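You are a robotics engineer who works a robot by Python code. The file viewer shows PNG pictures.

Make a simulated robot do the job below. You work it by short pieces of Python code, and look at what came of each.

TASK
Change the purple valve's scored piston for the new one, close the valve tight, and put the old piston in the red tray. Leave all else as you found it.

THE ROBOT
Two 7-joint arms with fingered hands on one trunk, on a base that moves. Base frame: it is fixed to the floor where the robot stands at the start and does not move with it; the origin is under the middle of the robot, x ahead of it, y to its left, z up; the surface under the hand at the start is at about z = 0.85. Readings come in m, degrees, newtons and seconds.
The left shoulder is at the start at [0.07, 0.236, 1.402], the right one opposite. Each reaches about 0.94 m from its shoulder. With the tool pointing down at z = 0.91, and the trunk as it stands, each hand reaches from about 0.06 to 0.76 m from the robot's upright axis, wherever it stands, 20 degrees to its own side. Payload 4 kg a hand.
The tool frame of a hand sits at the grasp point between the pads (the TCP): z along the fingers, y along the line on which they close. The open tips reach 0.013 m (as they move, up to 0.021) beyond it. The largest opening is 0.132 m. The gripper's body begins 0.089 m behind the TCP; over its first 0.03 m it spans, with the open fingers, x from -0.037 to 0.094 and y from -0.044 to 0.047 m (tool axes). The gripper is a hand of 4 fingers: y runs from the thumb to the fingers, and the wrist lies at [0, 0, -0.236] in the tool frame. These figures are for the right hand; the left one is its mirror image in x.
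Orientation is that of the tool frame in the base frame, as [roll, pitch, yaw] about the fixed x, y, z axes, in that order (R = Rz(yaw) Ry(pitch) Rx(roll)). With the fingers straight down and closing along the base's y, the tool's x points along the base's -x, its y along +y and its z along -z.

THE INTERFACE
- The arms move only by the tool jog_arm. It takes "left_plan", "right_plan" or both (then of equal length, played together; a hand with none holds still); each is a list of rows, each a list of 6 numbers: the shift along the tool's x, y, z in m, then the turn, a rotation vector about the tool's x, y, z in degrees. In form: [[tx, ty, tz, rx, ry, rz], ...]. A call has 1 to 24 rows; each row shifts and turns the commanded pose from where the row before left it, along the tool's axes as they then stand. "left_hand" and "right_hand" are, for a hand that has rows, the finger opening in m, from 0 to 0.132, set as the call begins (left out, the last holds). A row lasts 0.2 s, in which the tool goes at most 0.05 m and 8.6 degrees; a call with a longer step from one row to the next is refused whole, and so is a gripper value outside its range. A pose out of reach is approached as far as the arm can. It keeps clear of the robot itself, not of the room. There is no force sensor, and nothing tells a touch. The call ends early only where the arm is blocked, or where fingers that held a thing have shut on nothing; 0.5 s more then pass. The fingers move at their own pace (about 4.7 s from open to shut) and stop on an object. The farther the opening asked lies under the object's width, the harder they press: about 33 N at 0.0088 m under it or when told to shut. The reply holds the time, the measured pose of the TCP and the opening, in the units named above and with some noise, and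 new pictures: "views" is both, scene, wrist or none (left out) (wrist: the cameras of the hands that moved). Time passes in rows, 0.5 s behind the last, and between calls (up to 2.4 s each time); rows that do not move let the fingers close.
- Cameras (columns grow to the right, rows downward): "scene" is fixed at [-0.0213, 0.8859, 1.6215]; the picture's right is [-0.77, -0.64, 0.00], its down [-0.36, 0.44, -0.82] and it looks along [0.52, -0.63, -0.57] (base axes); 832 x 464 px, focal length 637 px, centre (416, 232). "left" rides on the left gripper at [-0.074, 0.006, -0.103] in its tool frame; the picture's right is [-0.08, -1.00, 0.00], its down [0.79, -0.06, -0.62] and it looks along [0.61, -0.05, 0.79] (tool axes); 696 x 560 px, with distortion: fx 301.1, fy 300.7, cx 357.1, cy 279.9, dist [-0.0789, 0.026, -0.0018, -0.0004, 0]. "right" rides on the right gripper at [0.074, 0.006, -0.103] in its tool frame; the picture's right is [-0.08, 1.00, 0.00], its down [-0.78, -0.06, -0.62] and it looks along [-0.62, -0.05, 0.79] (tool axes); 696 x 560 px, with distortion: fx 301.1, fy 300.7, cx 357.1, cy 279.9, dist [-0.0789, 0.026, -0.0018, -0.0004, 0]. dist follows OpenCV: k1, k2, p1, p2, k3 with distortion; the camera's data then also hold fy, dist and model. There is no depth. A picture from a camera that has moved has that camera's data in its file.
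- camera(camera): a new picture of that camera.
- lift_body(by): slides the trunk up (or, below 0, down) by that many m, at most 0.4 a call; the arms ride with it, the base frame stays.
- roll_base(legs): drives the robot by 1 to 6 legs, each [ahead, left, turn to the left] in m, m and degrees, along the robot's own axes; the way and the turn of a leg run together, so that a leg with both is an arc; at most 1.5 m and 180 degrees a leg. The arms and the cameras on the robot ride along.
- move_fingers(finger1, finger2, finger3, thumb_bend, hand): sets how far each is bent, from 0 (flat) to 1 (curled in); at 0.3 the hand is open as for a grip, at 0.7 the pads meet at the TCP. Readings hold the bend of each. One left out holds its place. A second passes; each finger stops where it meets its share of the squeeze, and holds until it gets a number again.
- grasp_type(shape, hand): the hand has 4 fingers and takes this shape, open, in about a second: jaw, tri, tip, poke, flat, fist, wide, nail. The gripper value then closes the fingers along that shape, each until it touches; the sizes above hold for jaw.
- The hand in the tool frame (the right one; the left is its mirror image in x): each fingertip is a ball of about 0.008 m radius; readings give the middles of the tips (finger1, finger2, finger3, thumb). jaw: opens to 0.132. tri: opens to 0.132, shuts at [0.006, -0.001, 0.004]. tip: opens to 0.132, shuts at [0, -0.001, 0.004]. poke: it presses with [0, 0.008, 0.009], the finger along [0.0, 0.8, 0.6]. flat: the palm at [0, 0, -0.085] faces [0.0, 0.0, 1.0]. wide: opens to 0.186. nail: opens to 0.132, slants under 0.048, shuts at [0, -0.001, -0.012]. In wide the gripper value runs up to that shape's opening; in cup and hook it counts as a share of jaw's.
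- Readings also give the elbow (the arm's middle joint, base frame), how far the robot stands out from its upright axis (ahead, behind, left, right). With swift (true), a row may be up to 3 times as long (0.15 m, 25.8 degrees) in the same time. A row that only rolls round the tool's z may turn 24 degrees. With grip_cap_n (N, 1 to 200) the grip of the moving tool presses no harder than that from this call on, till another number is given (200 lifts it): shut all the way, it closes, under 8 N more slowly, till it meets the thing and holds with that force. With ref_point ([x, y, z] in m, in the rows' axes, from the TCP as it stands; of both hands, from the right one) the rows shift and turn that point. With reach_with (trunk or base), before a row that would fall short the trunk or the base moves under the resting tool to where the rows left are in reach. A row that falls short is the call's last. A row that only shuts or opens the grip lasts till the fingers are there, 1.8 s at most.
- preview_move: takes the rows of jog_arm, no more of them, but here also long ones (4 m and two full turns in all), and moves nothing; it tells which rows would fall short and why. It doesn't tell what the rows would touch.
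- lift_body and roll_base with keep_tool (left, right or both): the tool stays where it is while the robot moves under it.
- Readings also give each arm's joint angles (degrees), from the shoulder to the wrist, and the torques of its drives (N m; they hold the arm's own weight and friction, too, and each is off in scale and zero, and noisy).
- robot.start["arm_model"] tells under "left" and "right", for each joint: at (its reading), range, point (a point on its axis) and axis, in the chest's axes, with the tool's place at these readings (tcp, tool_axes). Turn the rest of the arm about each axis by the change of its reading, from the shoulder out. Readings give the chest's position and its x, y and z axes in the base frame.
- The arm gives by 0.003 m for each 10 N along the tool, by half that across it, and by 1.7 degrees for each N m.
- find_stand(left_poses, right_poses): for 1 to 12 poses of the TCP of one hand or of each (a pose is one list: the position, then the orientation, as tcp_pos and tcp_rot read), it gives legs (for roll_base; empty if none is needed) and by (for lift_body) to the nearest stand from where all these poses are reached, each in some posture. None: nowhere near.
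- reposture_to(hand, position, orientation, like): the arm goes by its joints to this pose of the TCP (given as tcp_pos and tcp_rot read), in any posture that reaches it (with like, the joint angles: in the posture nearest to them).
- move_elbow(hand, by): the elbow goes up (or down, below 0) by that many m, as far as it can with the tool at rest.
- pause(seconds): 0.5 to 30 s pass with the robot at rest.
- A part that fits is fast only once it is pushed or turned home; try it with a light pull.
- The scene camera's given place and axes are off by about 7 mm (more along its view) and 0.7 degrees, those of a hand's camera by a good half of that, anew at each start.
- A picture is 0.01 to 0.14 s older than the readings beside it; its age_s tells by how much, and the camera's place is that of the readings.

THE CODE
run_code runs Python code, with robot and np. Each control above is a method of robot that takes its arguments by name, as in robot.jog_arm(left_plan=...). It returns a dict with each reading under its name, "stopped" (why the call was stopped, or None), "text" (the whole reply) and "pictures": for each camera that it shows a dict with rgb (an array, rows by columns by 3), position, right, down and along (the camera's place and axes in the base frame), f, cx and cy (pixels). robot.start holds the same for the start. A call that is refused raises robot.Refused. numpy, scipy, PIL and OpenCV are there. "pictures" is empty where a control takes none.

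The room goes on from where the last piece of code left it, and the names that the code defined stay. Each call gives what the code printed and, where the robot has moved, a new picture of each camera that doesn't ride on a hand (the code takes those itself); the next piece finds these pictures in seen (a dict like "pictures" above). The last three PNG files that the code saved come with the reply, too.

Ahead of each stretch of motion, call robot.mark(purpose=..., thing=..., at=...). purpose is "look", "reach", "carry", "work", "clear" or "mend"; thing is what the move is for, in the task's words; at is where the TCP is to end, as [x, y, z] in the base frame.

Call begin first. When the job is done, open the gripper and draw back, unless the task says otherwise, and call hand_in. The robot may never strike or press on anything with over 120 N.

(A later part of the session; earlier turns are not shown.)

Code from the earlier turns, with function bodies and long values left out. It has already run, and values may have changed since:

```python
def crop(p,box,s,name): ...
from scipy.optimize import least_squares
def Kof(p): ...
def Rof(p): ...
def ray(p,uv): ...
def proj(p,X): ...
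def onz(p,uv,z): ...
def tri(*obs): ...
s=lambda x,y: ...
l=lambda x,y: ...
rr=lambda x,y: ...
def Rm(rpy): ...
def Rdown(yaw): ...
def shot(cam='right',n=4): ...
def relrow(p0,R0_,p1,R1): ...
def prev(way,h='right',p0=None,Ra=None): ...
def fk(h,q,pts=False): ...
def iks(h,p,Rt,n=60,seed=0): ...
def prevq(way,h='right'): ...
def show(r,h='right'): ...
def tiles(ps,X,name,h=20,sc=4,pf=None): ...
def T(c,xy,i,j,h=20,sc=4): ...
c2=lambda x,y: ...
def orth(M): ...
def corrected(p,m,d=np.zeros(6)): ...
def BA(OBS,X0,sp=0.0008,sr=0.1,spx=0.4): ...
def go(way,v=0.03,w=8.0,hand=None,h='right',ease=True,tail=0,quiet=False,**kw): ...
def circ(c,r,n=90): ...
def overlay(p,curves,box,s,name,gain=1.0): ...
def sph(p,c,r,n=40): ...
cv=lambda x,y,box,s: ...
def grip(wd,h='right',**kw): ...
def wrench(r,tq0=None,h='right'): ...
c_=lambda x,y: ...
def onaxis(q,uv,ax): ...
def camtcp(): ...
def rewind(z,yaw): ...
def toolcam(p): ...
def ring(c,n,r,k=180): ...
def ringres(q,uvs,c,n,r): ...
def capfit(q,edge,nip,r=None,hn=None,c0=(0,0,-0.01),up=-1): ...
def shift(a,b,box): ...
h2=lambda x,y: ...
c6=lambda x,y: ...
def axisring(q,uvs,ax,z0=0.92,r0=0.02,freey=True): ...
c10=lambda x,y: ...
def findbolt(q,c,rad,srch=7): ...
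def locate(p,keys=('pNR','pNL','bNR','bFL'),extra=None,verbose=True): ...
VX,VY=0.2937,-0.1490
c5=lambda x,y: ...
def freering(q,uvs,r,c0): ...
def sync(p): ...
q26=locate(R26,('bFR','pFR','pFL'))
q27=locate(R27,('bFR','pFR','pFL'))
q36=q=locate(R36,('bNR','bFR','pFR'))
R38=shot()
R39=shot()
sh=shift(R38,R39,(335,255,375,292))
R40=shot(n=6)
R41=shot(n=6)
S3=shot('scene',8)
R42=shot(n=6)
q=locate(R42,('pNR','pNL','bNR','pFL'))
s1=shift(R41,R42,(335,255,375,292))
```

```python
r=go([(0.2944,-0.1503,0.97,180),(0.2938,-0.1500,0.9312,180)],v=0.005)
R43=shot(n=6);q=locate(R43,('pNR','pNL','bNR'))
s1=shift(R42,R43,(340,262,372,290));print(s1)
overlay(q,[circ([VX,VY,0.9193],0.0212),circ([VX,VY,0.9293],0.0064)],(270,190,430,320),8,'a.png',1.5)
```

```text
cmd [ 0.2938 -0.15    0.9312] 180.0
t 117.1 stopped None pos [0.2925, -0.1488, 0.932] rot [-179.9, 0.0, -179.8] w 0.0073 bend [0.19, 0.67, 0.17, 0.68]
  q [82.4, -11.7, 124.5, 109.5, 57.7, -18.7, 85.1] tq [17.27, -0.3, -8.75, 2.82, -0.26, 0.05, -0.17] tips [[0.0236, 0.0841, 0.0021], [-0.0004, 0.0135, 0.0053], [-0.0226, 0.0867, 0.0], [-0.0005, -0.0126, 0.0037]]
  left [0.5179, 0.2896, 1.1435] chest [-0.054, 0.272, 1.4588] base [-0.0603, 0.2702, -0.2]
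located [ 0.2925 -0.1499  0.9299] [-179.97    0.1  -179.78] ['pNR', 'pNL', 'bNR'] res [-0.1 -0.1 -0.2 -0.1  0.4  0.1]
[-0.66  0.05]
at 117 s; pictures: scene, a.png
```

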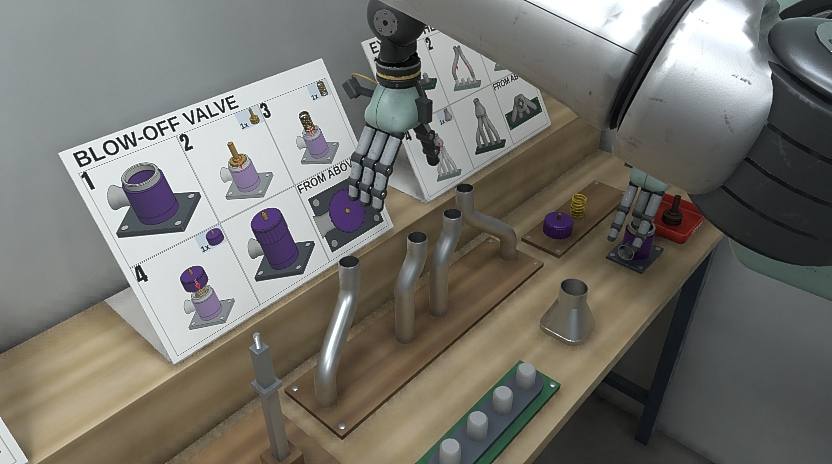

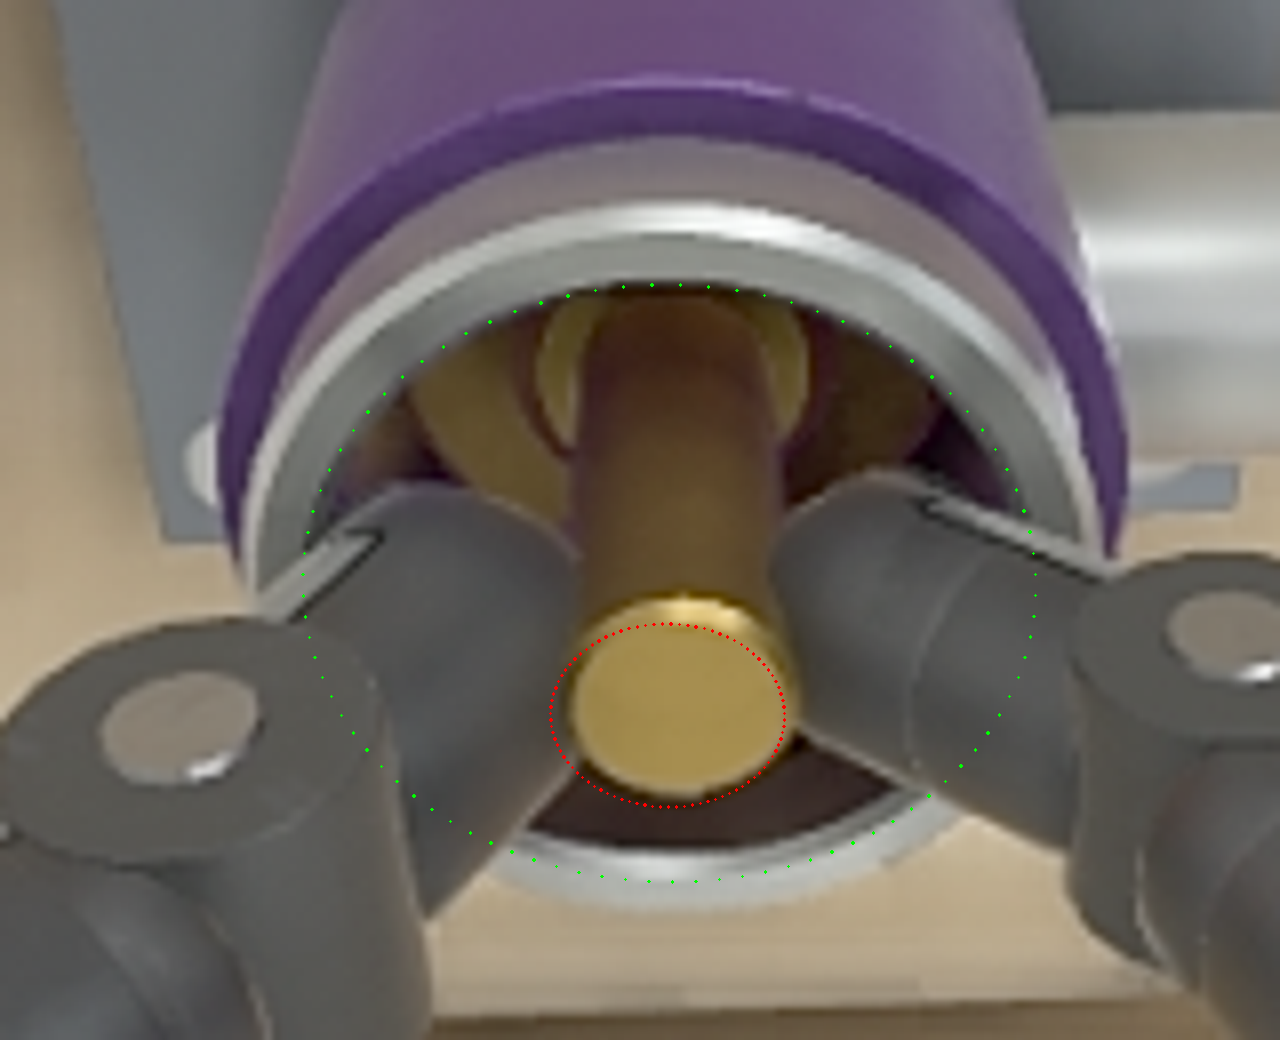

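```python
robot.mark(purpose='work',thing="new piston",at=[VX,VY,0.929])
r=go([(0.2945,-0.1502,0.9297,180)],v=0.002)
R44=shot(n=6);q=locate(R44,('pNR','pNL','bNR'));print(shift(R43,R44,(340,262,372,290)))
robot.mark(purpose='clear',thing="new piston",at=[VX,VY,0.957])
r=go([(0.2945,-0.1497,0.9335,180)],v=0.0013,hand=0.018,tail=1,ease=False)
R45=shot(n=6);q=locate(R45,('pNR','pNL','bNR'))
overlay(q,[circ([VX,VY,0.9193],0.0212),circ([VX,VY,0.9293],0.0064)],(270,190,430,320),8,'a.png',1.5)
```

```text
cmd [ 0.2945 -0.1502  0.9297] 180.0
t 117.5 stopped None pos [0.293, -0.1488, 0.9315] rot [-179.9, 0.1, -179.8] w 0.0072 bend [0.19, 0.67, 0.17, 0.68]
  q [82.3, -11.7, 124.5, 109.3, 57.6, -18.8, 85.3] tq [15.23, -0.37, -7.32, 2.28, -0.38, -0.01, -0.06] tips [[0.0236, 0.0841, 0.0021], [-0.0004, 0.0135, 0.0053], [-0.0226, 0.0867, 0.0], [-0.0005, -0.0126, 0.0037]]
  left [0.5177, 0.2898, 1.1436] chest [-0.0542, 0.2722, 1.4589] base [-0.0603, 0.2702, -0.2]
located [ 0.293  -0.15    0.9295] [ 179.98    0.18 -179.8 ] ['pNR', 'pNL', 'bNR'] res [ 0.   0.1 -0.2 -0.2  0.3  0.2]
[-0.2   0.44]
cmd [ 0.2945 -0.1497  0.9335] 180.0
t 118.8 stopped None pos [0.2931, -0.1485, 0.9333] rot [-179.9, 0.1, -179.8] w 0.0214 bend [0.16, 0.65, 0.17, 0.64]
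  q [82.7, -11.8, 124.3, 109.7, 57.9, -18.5, 85.0] tq [17.26, 0.24, -9.16, 2.55, -0.63, -0.26, -0.18] tips [[0.0222, 0.0863, 0.0004], [0.0005, 0.0173, 0.0038], [-0.0231, 0.0862, 0.001], [-0.0009, -0.0172, 0.0024]]
  left [0.5193, 0.2898, 1.144] chest [-0.0536, 0.2736, 1.4585] base [-0.0603, 0.2702, -0.2]
located [ 0.2934 -0.1493  0.9324] [ 179.97    0.09 -179.83] ['pNR', 'pNL', 'bNR'] res [ 0.   0.1 -0.3 -0.4  0.4  0.4]
at 119 s; pictures: scene, a.png
```

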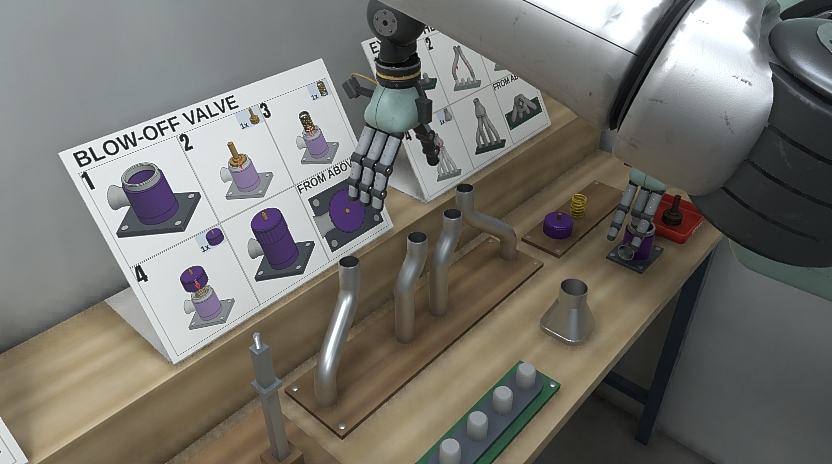

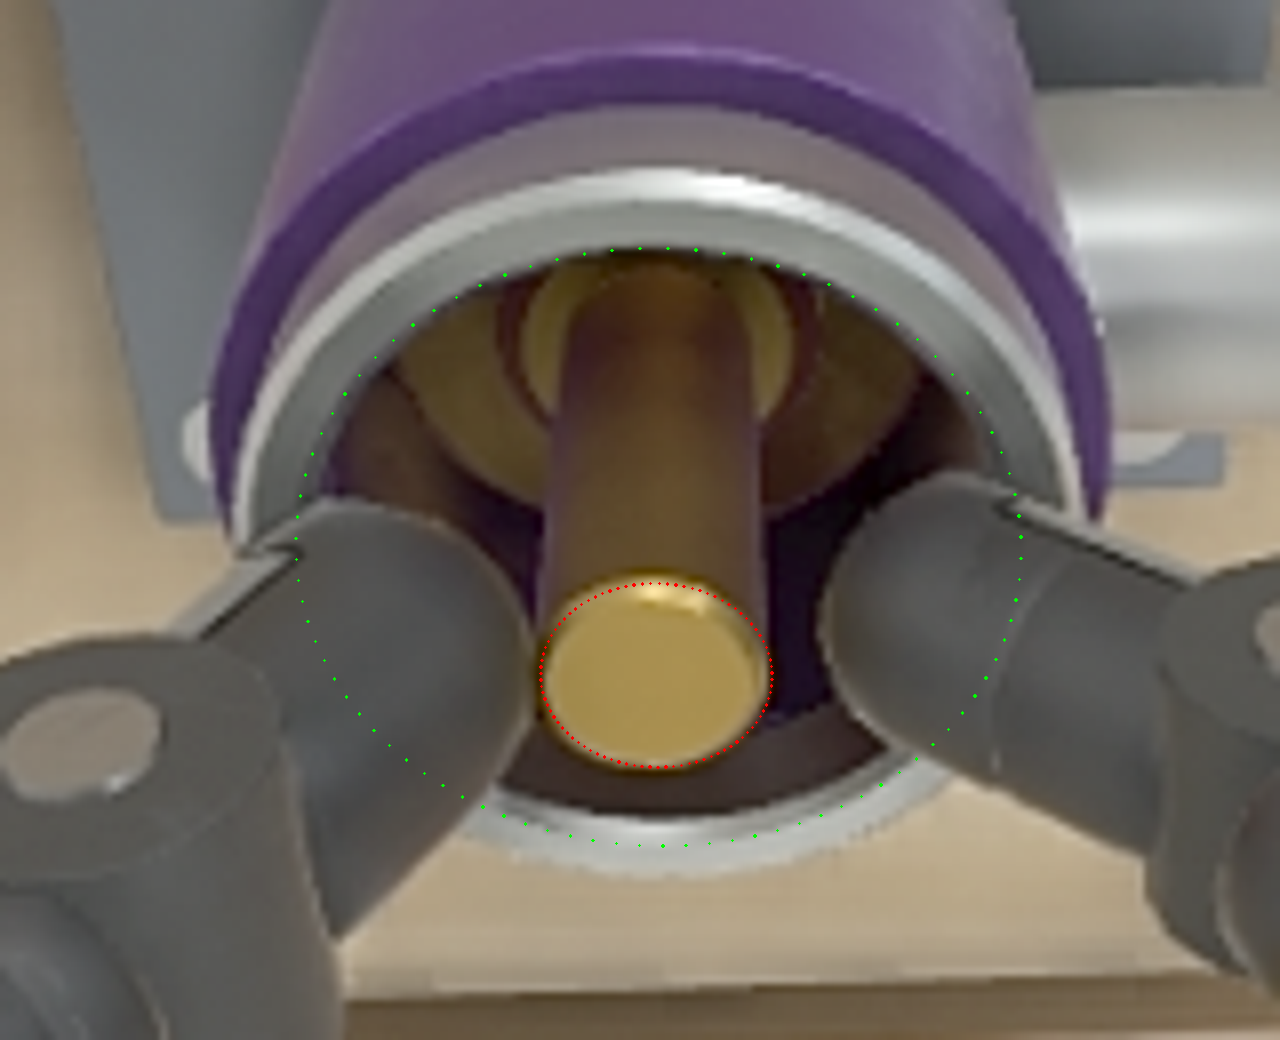

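```python
c5=lambda x,y:cv(x,y,(240,110),5)
e26=[c5(*a) for a in [(562,747),(475,775),(432,845),(460,925),(562,967),(660,930),(696,850),(655,780)]]
e27=[c5(*a) for a in [(558,590),(480,615),(446,680),(475,755),(558,786),(640,755),(672,685),(638,617)]]
f=lambda x:np.r_[ringres(q26,e26,x[:3],np.array([0,0,1.]),x[3]),ringres(q27,e27,x[:3],np.array([0,0,1.]),x[3]),(proj(q36,x[:3])[0]-h2(985,453))*0.0003]*1e3
s_=least_squares(f,[0.444,-0.189,0.897,0.0117],x_scale=0.001);print(s_.x,s_.fun.round(2));SPc=s_.x[:3]
r=go([(0.2945,-0.1497,0.955,180)],v=0.008)
robot.mark(purpose='reach',thing="valve spring",at=[float(SPc[0]),float(SPc[1]),0.9005])
R46=shot(n=6);q=locate(R46,('pNR','pNL','bNR'))
overlay(q,[circ([VX,VY,0.9193],0.0212),circ([VX,VY,0.9293],0.0064)],(220,110,480,380),4.5,'c.png',1.5)
r=go([(0.33,-0.158,0.965,190),(0.42,-0.183,0.955,222),(SPc[0]+0.001,SPc[1]+0.0005,0.925,230)],v=0.02,hand=0.043)
R47=shot();q47=q=locate(R47,('bFR','pFR','pFL'))
overlay(q,[circ(SPc,0.0117),circ([SPc[0],SPc[1],0.8585],0.015)],(240,110,460,340),5,'b.png',1.5)
```

```text
[ 0.444  -0.1882  0.9002  0.0117] [ 0.35  0.02 -0.37 -0.07  0.45 -0.19 -0.25 -0.08  0.06  0.15 -0.11  0.15
  0.12 -0.19 -0.13  0.09 -0.53  0.31]
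cmd [ 0.2945 -0.1497  0.955 ] 180.0
t 120.1 stopped None pos [0.2957, -0.1506, 0.9525] rot [-179.9, 0.1, -179.8] w 0.0171 bend [0.0, 0.64, 0.01, 0.65]
  q [84.8, -12.5, 123.0, 112.2, 59.6, -17.3, 83.3] tq [16.88, 0.49, -8.68, 2.62, 0.04, -0.18, -0.18] tips [[0.0231, 0.1035, -0.0121], [-0.0005, 0.0167, 0.006], [-0.0236, 0.1027, -0.0118], [0.0003, -0.0195, 0.0036]]
  left [0.518, 0.289, 1.1439] chest [-0.054, 0.2726, 1.4583] base [-0.0603, 0.2701, -0.2]
located [ 0.2947 -0.1499  0.9512] [-179.99    0.08 -179.82] ['pNR', 'pNL', 'bNR'] res [ 0.1 -0.3 -0.3  0.   0.3  0.3]
cmd [ 0.445  -0.1877  0.925 ] 230.0
t 122.7 stopped None pos [0.444, -0.1873, 0.9243] rot [-180.0, 0.1, -130.2] w 0.0408 bend [0.0, 0.57, 0.01, 0.57]
  q [78.9, -5.5, 115.9, 76.0, 61.3, -4.8, 58.2] tq [20.38, 1.14, -8.49, 0.49, 0.03, -0.01, -0.09] tips [[0.0231, 0.1035, -0.0121], [0.0004, 0.0288, 0.006], [-0.0236, 0.1027, -0.0118], [0.0, -0.0317, 0.0038]]
  left [0.5176, 0.2891, 1.1441] chest [-0.0536, 0.2724, 1.4576] base [-0.0603, 0.2702, -0.2]
located [ 0.4447 -0.1875  0.9226] [-179.97    0.14 -130.18] ['bFR', 'pFR', 'pFL'] res [-0.  -0.2 -0.2  0.2  0.2  0.1]
at 123 s; pictures: scene, c.png, b.png
```

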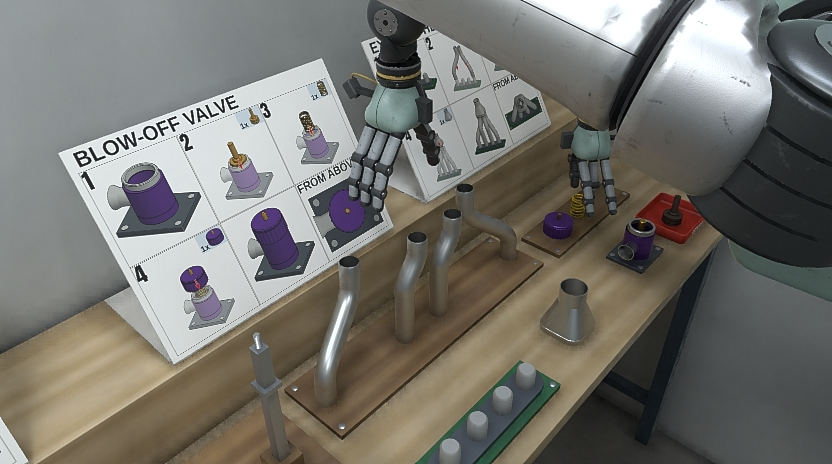

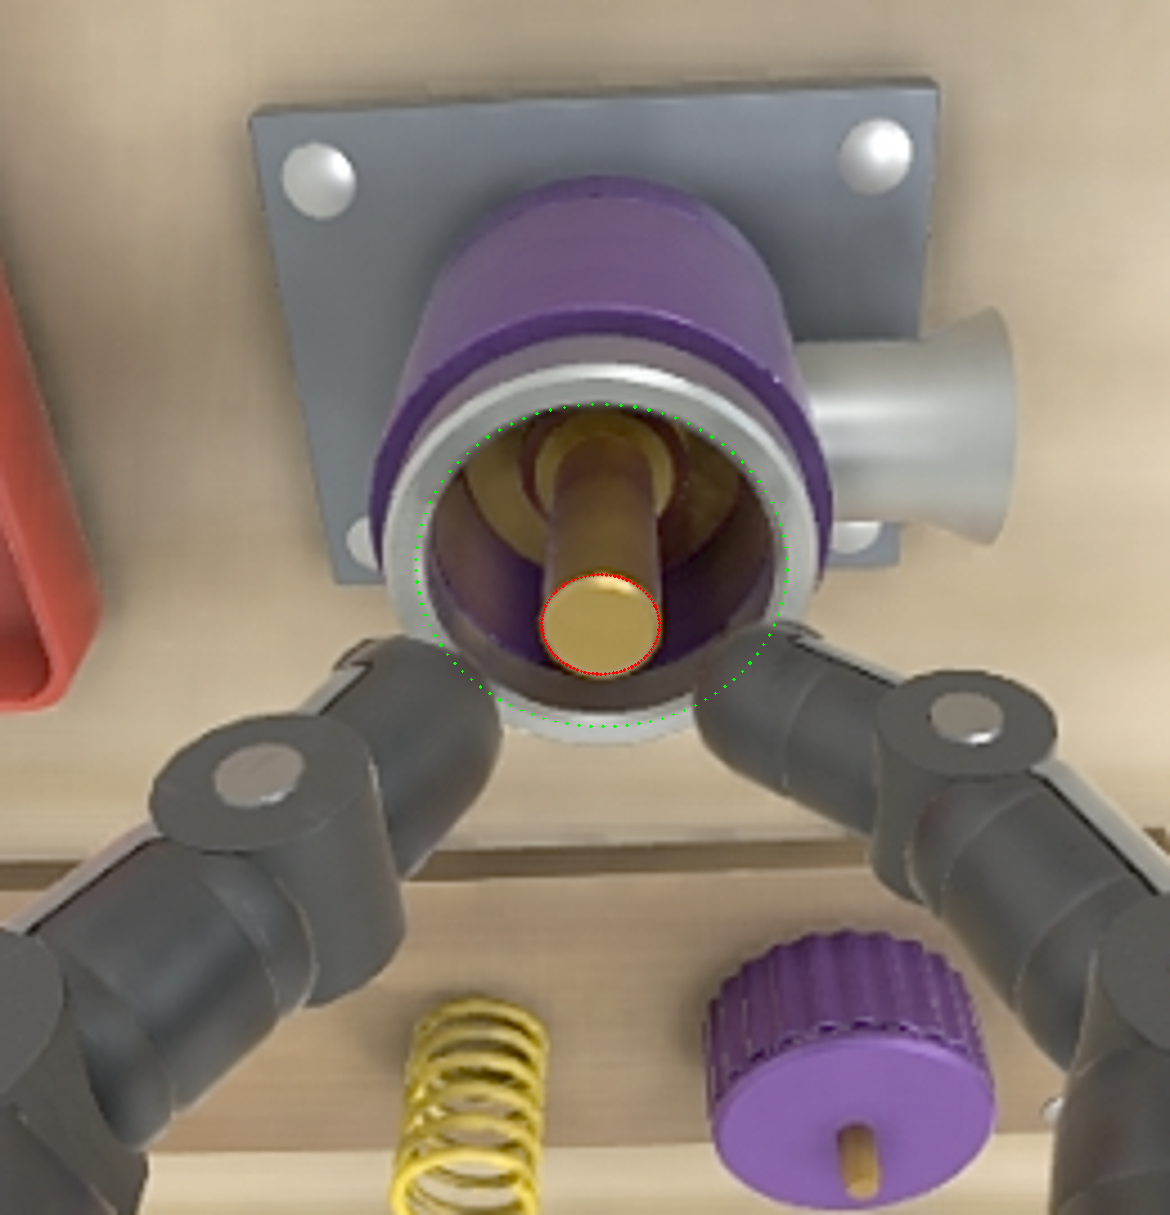

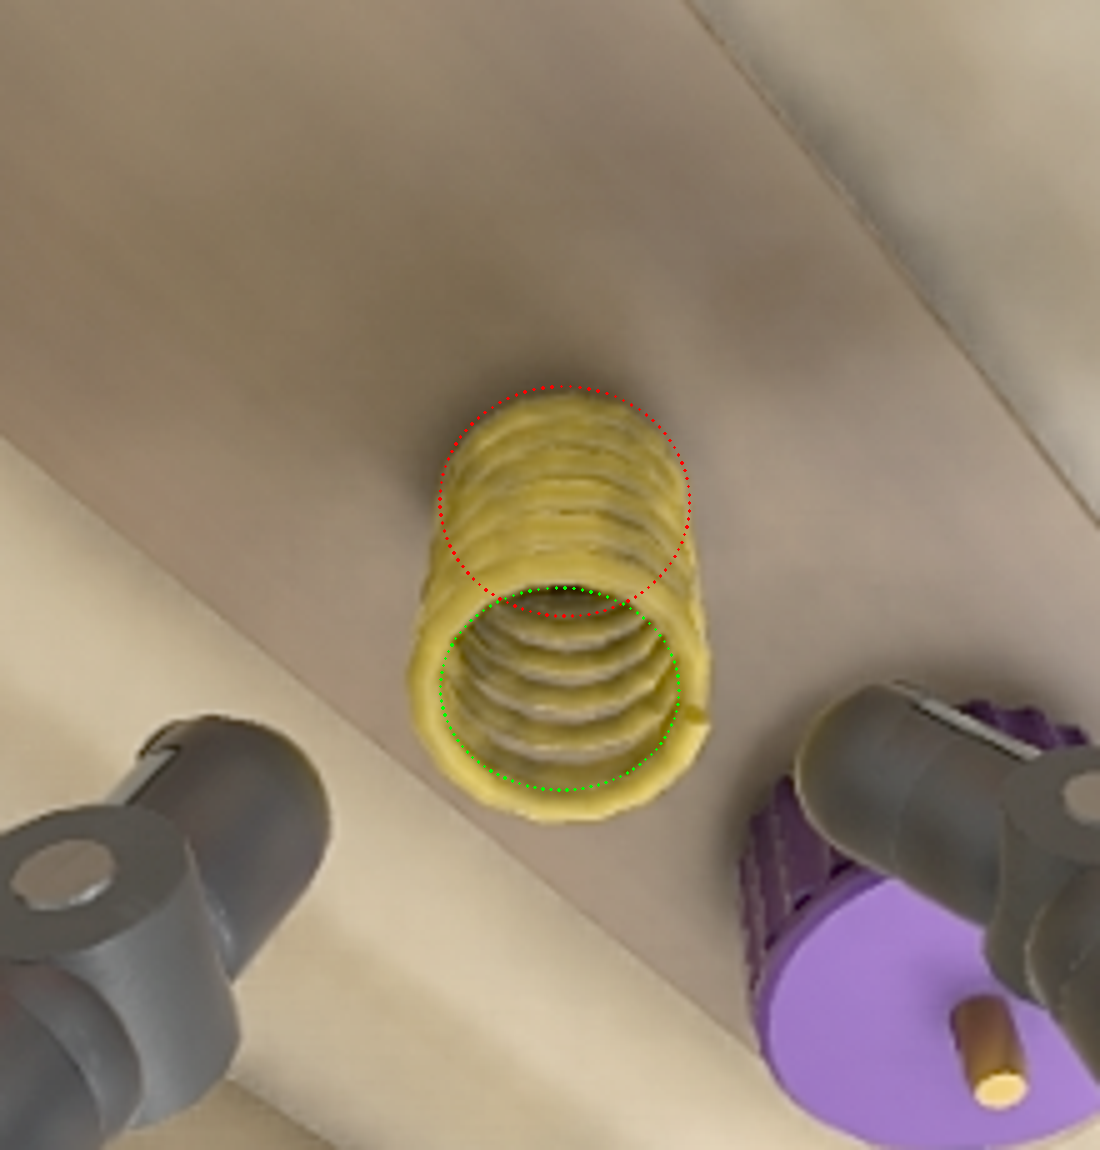

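```python
r=go([(0.4449,-0.1888,0.9056,230)],v=0.007,hand=0.038)
R48=shot();q=locate(R48,('bFR','pFR','pFL'));print(q['Rt'].T@(SPc-q['tcp']))
overlay(q,[circ(SPc,0.0117),circ([SPc[0],SPc[1],0.8585],0.015)],(240,110,460,340),5,'b.png',1.5)
```

```text
cmd [ 0.4449 -0.1888  0.9056] 230.0
t 124.0 stopped None pos [0.4441, -0.1881, 0.9042] rot [179.9, 0.1, -130.2] w 0.0371 bend [0.02, 0.59, 0.01, 0.59]
  q [76.9, -4.2, 116.9, 72.9, 59.8, -5.0, 59.6] tq [20.96, 1.16, -8.58, 0.62, -0.11, -0.03, -0.13] tips [[0.0231, 0.1011, -0.0112], [-0.0002, 0.0275, 0.0051], [-0.0228, 0.102, -0.0113], [-0.0002, -0.0289, 0.0039]]
  left [0.5178, 0.2888, 1.144] chest [-0.0535, 0.2722, 1.4576] base [-0.0603, 0.2702, -0.2]
located [ 0.4437 -0.1893  0.9032] [ 179.87    0.15 -130.24] ['bFR', 'pFR', 'pFL'] res [ 0.   0.  -0.1 -0.   0.  -0. ]
[-0.001   0.0005  0.003 ]
at 124 s; pictures: scene, b.png
```

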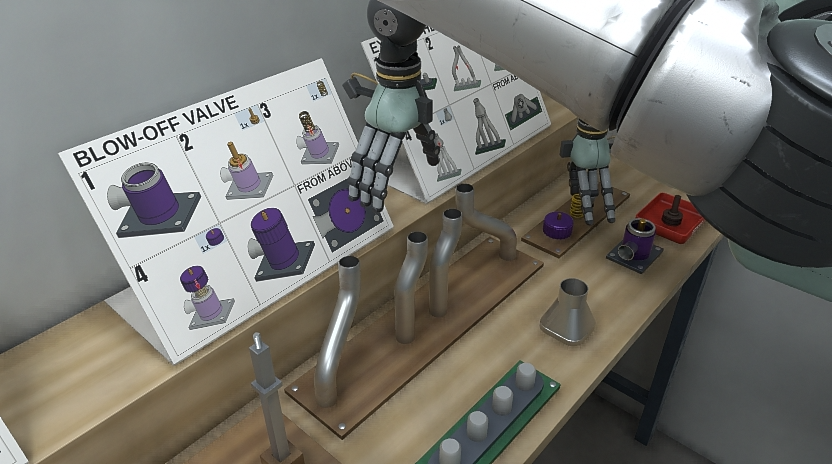

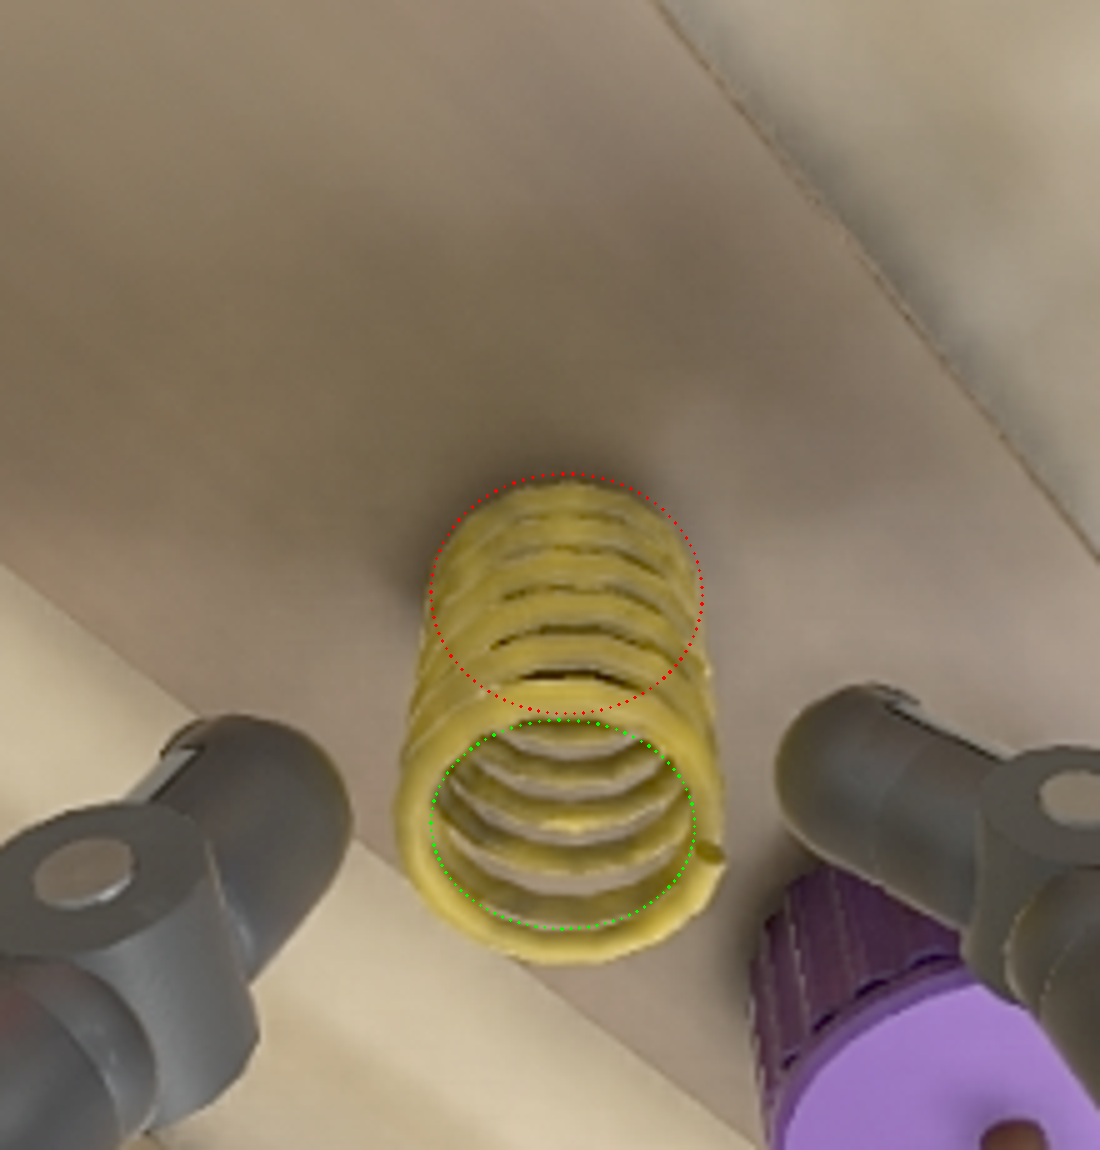

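```python
r=go([(0.4456,-0.1883,0.9056,230)],hand=0.0,grip_cap_n=8,tail=6)
R49=shot();q=locate(R49,('bFR','pFR','pFL'));print(q['Rt'].T@(SPc-q['tcp']))
overlay(q,[circ(SPc,0.0117),circ([SPc[0],SPc[1],0.8585],0.015)],(240,110,460,340),5,'b.png',1.5)
robot.mark(purpose='carry',thing="valve spring",at=[VX,VY,0.933])
ok=0.023<r['right_width']<0.031
if ok:
    r=go([(0.4456,-0.1883,0.925,230)],v=0.007)
    R50=shot();overlay(R50,[],(240,110,460,340),5,'c.png',1.5)
    ok=0.023<r['right_width']<0.031
if ok:
    r=go([(0.425,-0.183,0.965,222),(0.36,-0.166,0.995,200),(0.31,-0.153,0.997,184),(0.2944,-0.1490,0.989,180)],v=0.016)
    R51=shot(n=6);q51=q=locate(R51,('pNR','pNL','bNR','pFL'))
    overlay(q,[circ([VX,VY,0.9193],0.0212),circ([VX,VY,q['tcp'][2]-0.003],0.0117),circ([VX,VY,q['tcp'][2]-0.0447],0.0145)],(270,150,430,320),7,'a.png',1.3)
```

```text
cmd [ 0.4456 -0.1883  0.9056] 230.0
t 126.5 stopped None pos [0.4444, -0.1862, 0.9039] rot [179.9, 0.1, -130.2] w 0.024 bend [0.23, 0.63, 0.26, 0.63]
  q [76.9, -4.4, 116.9, 73.1, 59.8, -5.1, 59.5] tq [20.59, 0.89, -8.67, 0.61, -0.09, -0.07, -0.14] tips [[0.0233, 0.0819, 0.0023], [0.0006, 0.0197, 0.0051], [-0.023, 0.0788, 0.0026], [0.0004, -0.0209, 0.0039]]
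  left [0.5179, 0.2887, 1.1439] chest [-0.0534, 0.2721, 1.4576] base [-0.0603, 0.2702, -0.2]
located [ 0.4436 -0.1883  0.9034] [ 179.86    0.14 -130.26] ['bFR', 'pFR', 'pFL'] res [-0.   0.1 -0.1 -0.   0.  -0.2]
[-0.0004 -0.0002  0.0032]
cmd [ 0.4456 -0.1883  0.925 ] 230.0
t 127.6 stopped None pos [0.4439, -0.1869, 0.9236] rot [179.9, 0.1, -130.2] w 0.024 bend [0.24, 0.63, 0.27, 0.63]
  q [78.7, -5.2, 115.7, 75.7, 61.5, -4.8, 58.2] tq [21.17, 0.4, -8.66, 0.6, 0.0, 0.04, -0.14] tips [[0.0224, 0.0805, 0.0024], [0.0006, 0.0197, 0.0051], [-0.0229, 0.078, 0.0039], [0.0004, -0.0209, 0.0039]]
  left [0.5179, 0.2888, 1.144] chest [-0.0534, 0.2722, 1.4576] base [-0.0603, 0.2702, -0.2]
cmd [ 0.2944 -0.149   0.989 ] 180.0
t 130.7 stopped None pos [0.2935, -0.1475, 0.988] rot [179.9, -0.1, 180.0] w 0.024 bend [0.24, 0.63, 0.27, 0.63]
  q [88.9, -13.5, 120.5, 116.9, 62.6, -14.4, 79.8] tq [16.8, -1.06, -8.56, 2.31, -0.1, -0.09, -0.12] tips [[0.0224, 0.0805, 0.0024], [0.0006, 0.0197, 0.0051], [-0.0229, 0.078, 0.0039], [0.0004, -0.0209, 0.0039]]
  left [0.5179, 0.2891, 1.144] chest [-0.0539, 0.2725, 1.4572] base [-0.0603, 0.2702, -0.2]
located [ 0.2931 -0.1484  0.9871] [ 179.88   -0.14 -179.97] ['pNR', 'pNL', 'bNR', 'pFL'] res [ 0.2 -0.2 -0.6  0.1  0.4  0.   0.2 -0.1]
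at 131 s; pictures: scene, b.png, c.png, a.png
```

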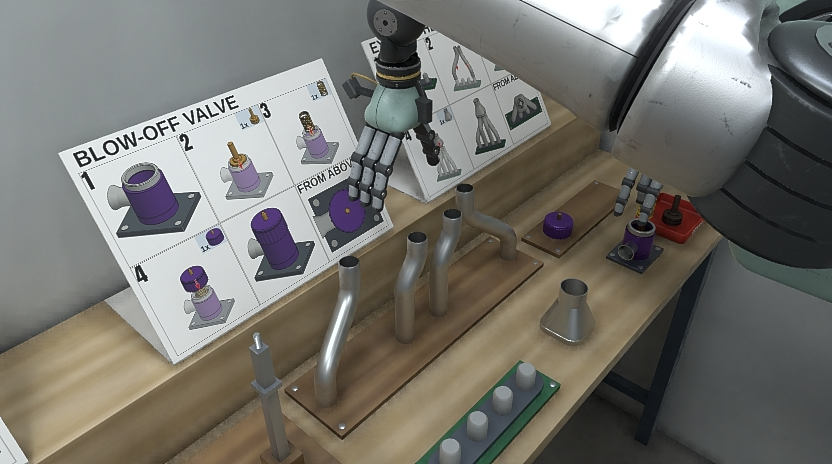

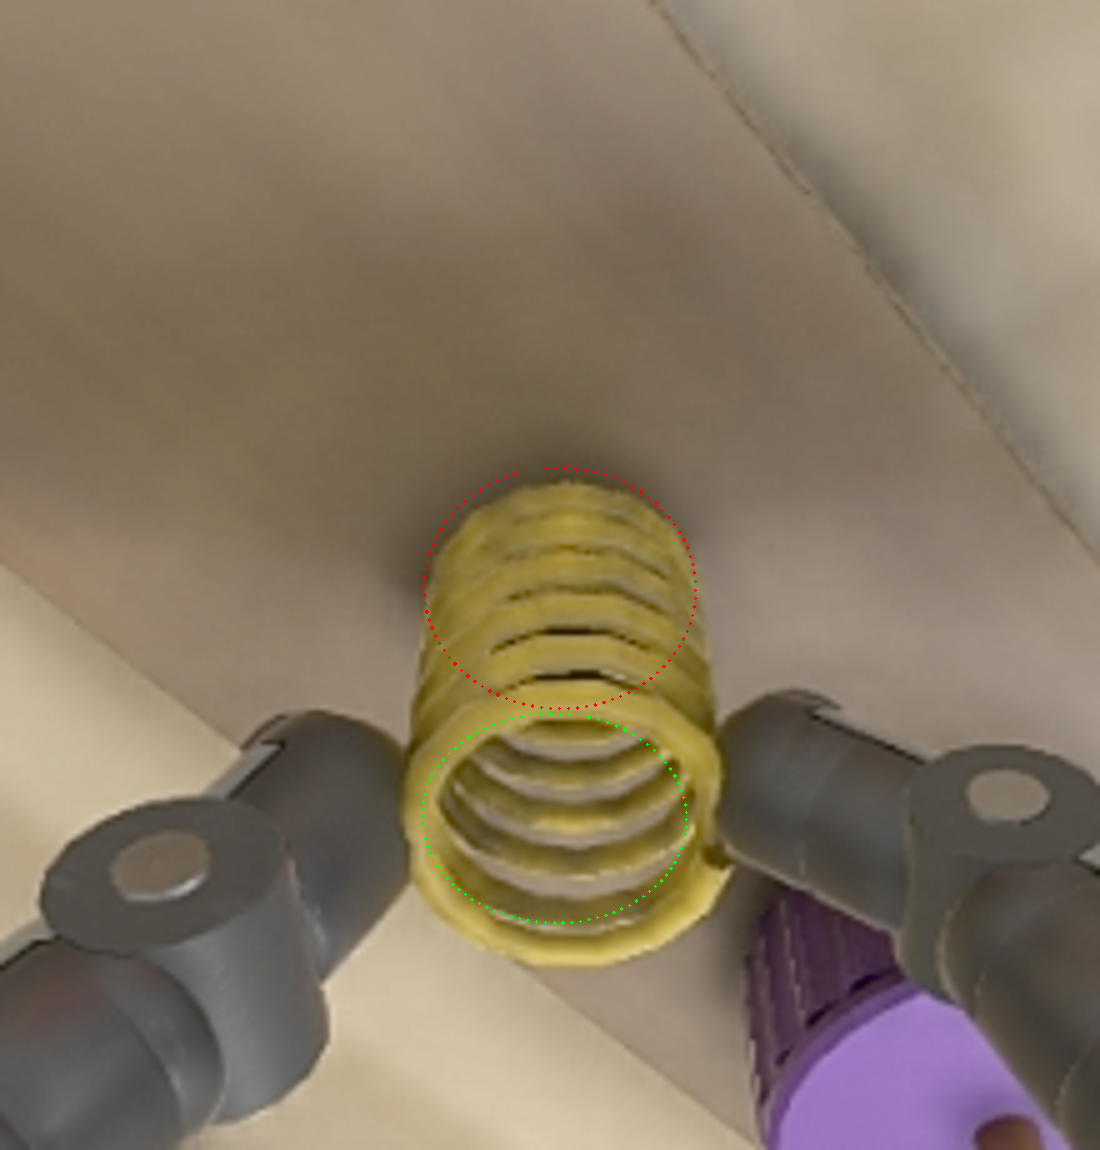

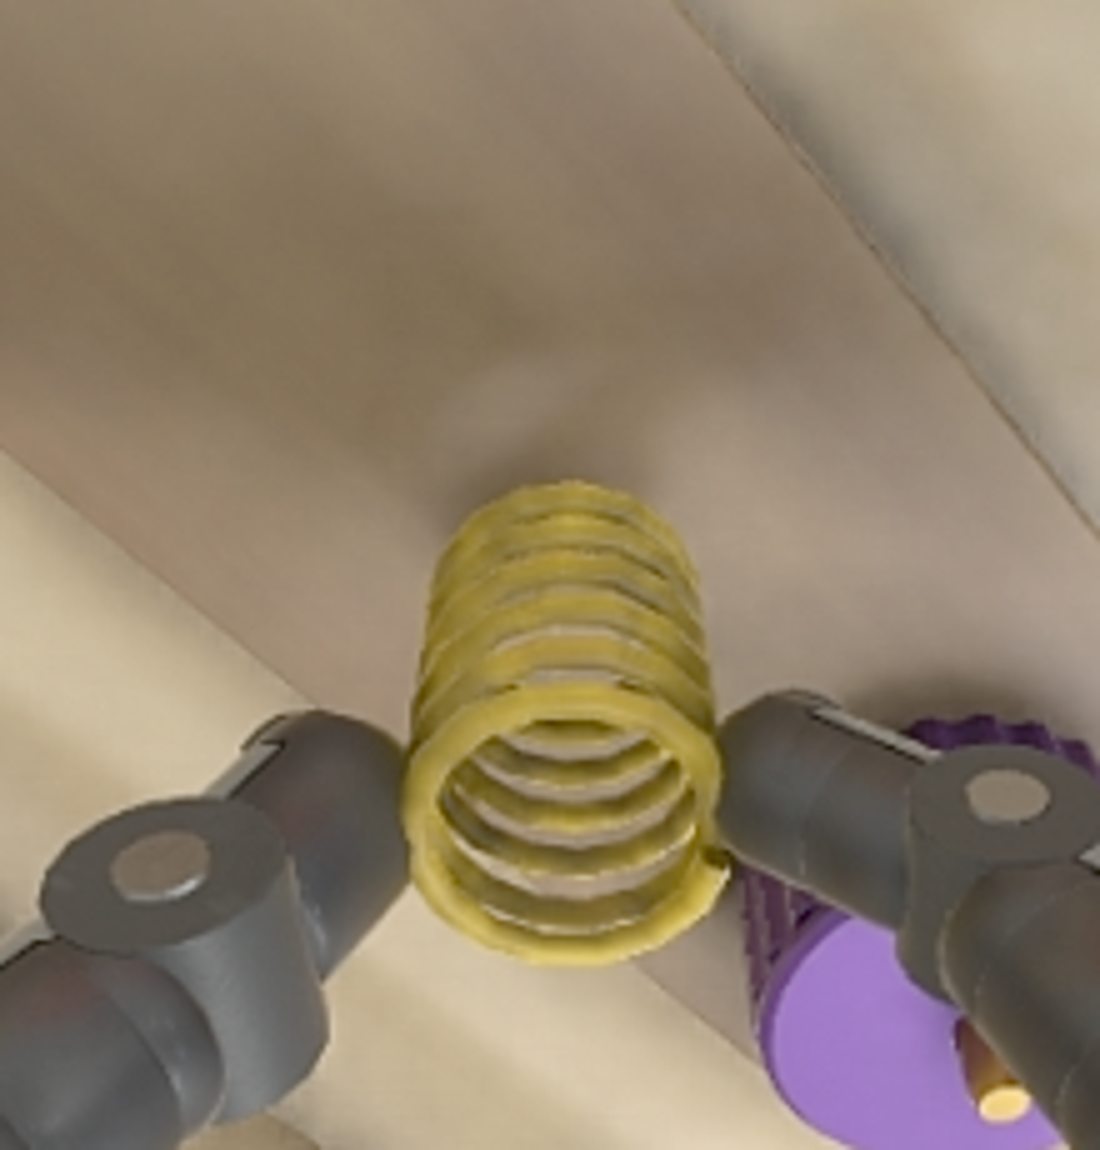

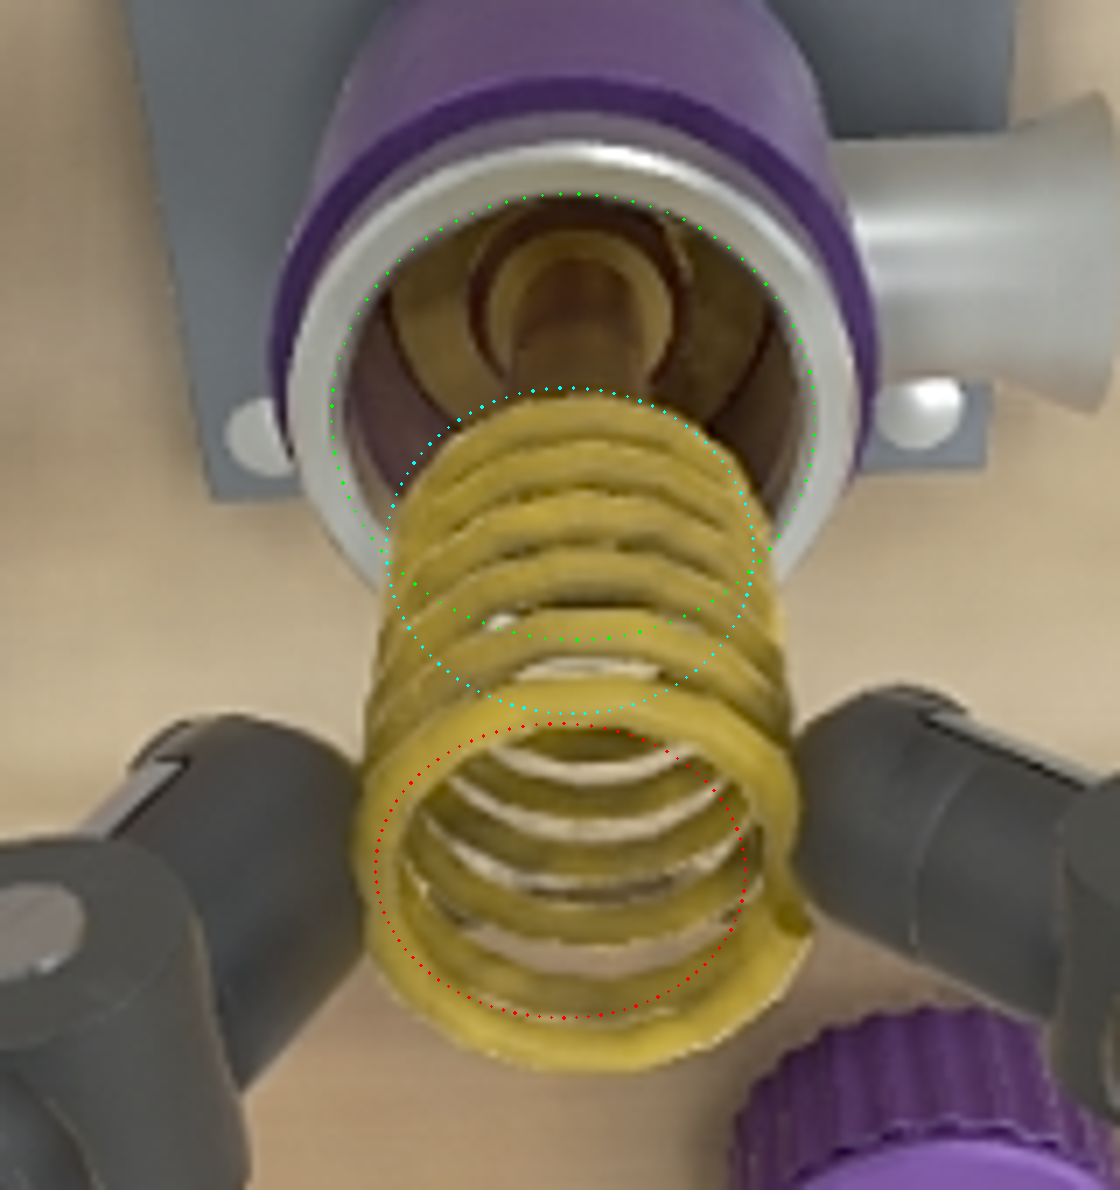

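```python
r=go([(0.294,-0.1499,0.978,180),(0.294,-0.1499,0.9435,180)],v=0.007)
R52=shot(n=6);q=locate(R52,('pNR','pNL','bNR'))
overlay(q,[circ([VX,VY,0.9193],0.0212),circ([VX,VY,q['tcp'][2]-0.003],0.0117)],(270,150,430,320),7,'a.png',1.3)
```

```text
cmd [ 0.294  -0.1499  0.9435] 180.0
t 132.8 stopped None pos [0.2928, -0.1494, 0.9422] rot [179.8, -0.2, -179.9] w 0.024 bend [0.24, 0.63, 0.27, 0.63]
  q [83.8, -12.2, 123.5, 111.1, 59.1, -17.6, 84.0] tq [17.33, 0.03, -8.76, 2.09, -0.09, -0.04, -0.02] tips [[0.0224, 0.0805, 0.0024], [0.0006, 0.0197, 0.0051], [-0.0229, 0.078, 0.0039], [0.0004, -0.0209, 0.0039]]
  left [0.5179, 0.2889, 1.1439] chest [-0.0538, 0.2723, 1.4572] base [-0.0603, 0.2702, -0.2]
located [ 0.2926 -0.1496  0.9415] [ 179.81   -0.15 -179.94] ['pNR', 'pNL', 'bNR'] res [ 0.1 -0.2 -0.2 -0.1  0.3  0.4]
at 133 s; pictures: scene, a.png
```

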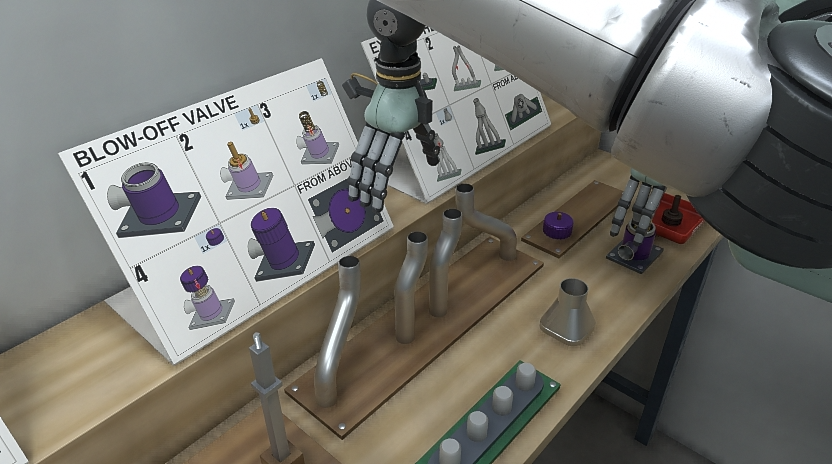

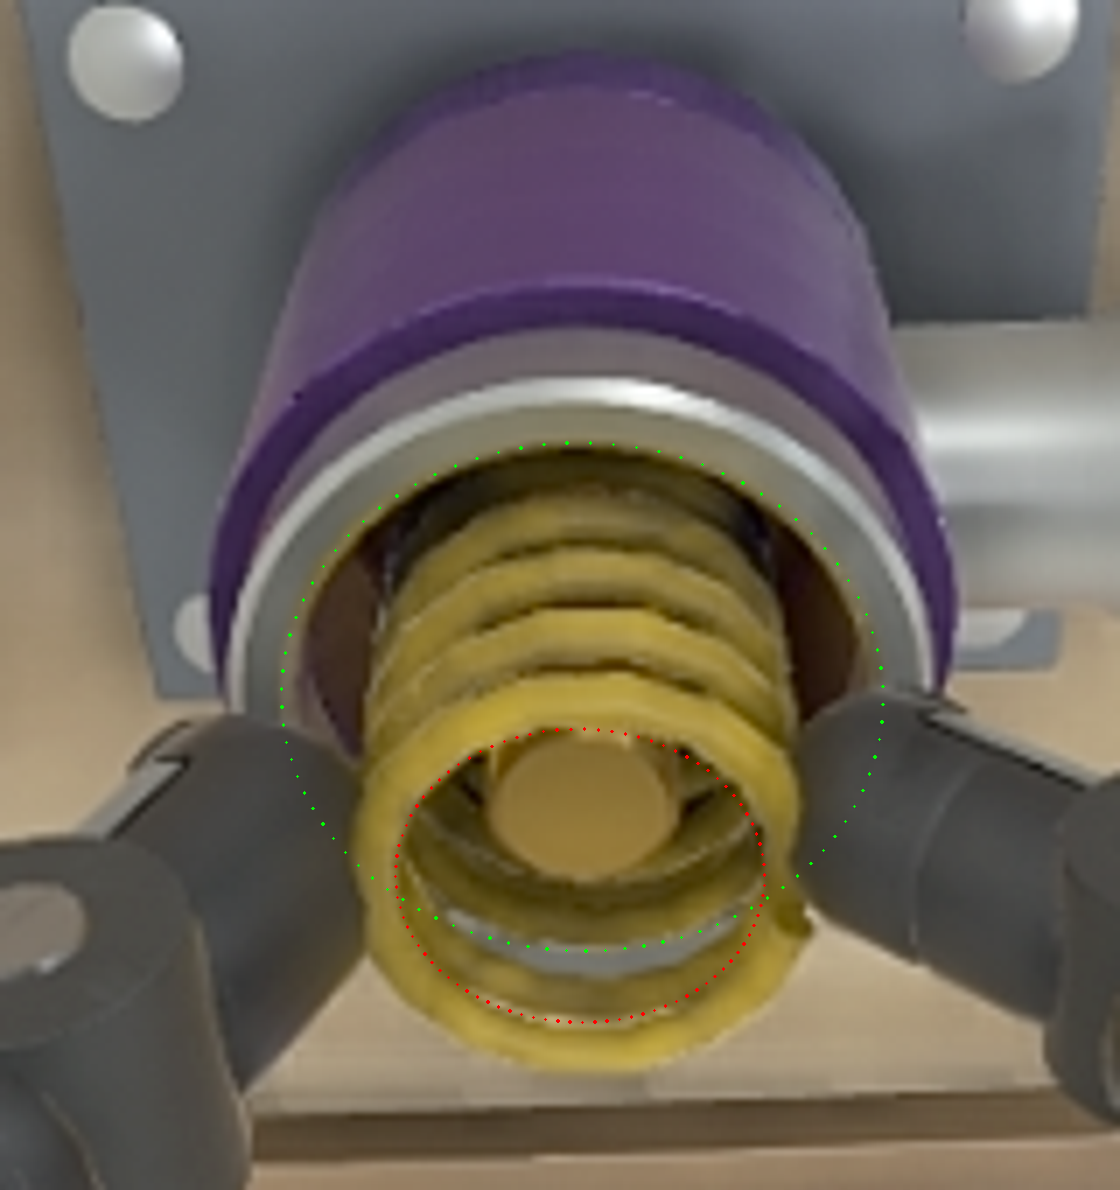

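```python
r=go([(0.294,-0.1498,0.9348,180)],v=0.003)
R53=shot(n=6);q=locate(R53,('pNR','pNL','bNR'))
overlay(q,[circ([VX,VY,0.9193],0.0212),circ([VX,VY,0.9298],0.0117)],(270,150,430,320),7,'a.png',1.3)
```

```text
cmd [ 0.294  -0.1498  0.9348] 180.0
t 133.9 stopped None pos [0.2925, -0.1505, 0.9352] rot [179.8, -0.1, -179.9] w 0.024 bend [0.24, 0.63, 0.27, 0.63]
  q [82.9, -11.7, 123.9, 109.8, 58.5, -18.1, 84.8] tq [16.02, 0.35, -8.04, 2.72, -0.22, 0.0, -0.17] tips [[0.0224, 0.0805, 0.0024], [0.0006, 0.0197, 0.0051], [-0.0229, 0.078, 0.0039], [0.0001, -0.0209, 0.0027]]
  left [0.5178, 0.2891, 1.144] chest [-0.0539, 0.2726, 1.4573] base [-0.0603, 0.2702, -0.2]
located [ 0.2938 -0.151   0.9338] [ 179.86   -0.14 -179.97] ['pNR', 'pNL', 'bNR'] res [ 0.1 -0.2 -0.3 -0.1  0.4  0.3]
at 134 s; pictures: scene, a.png
```

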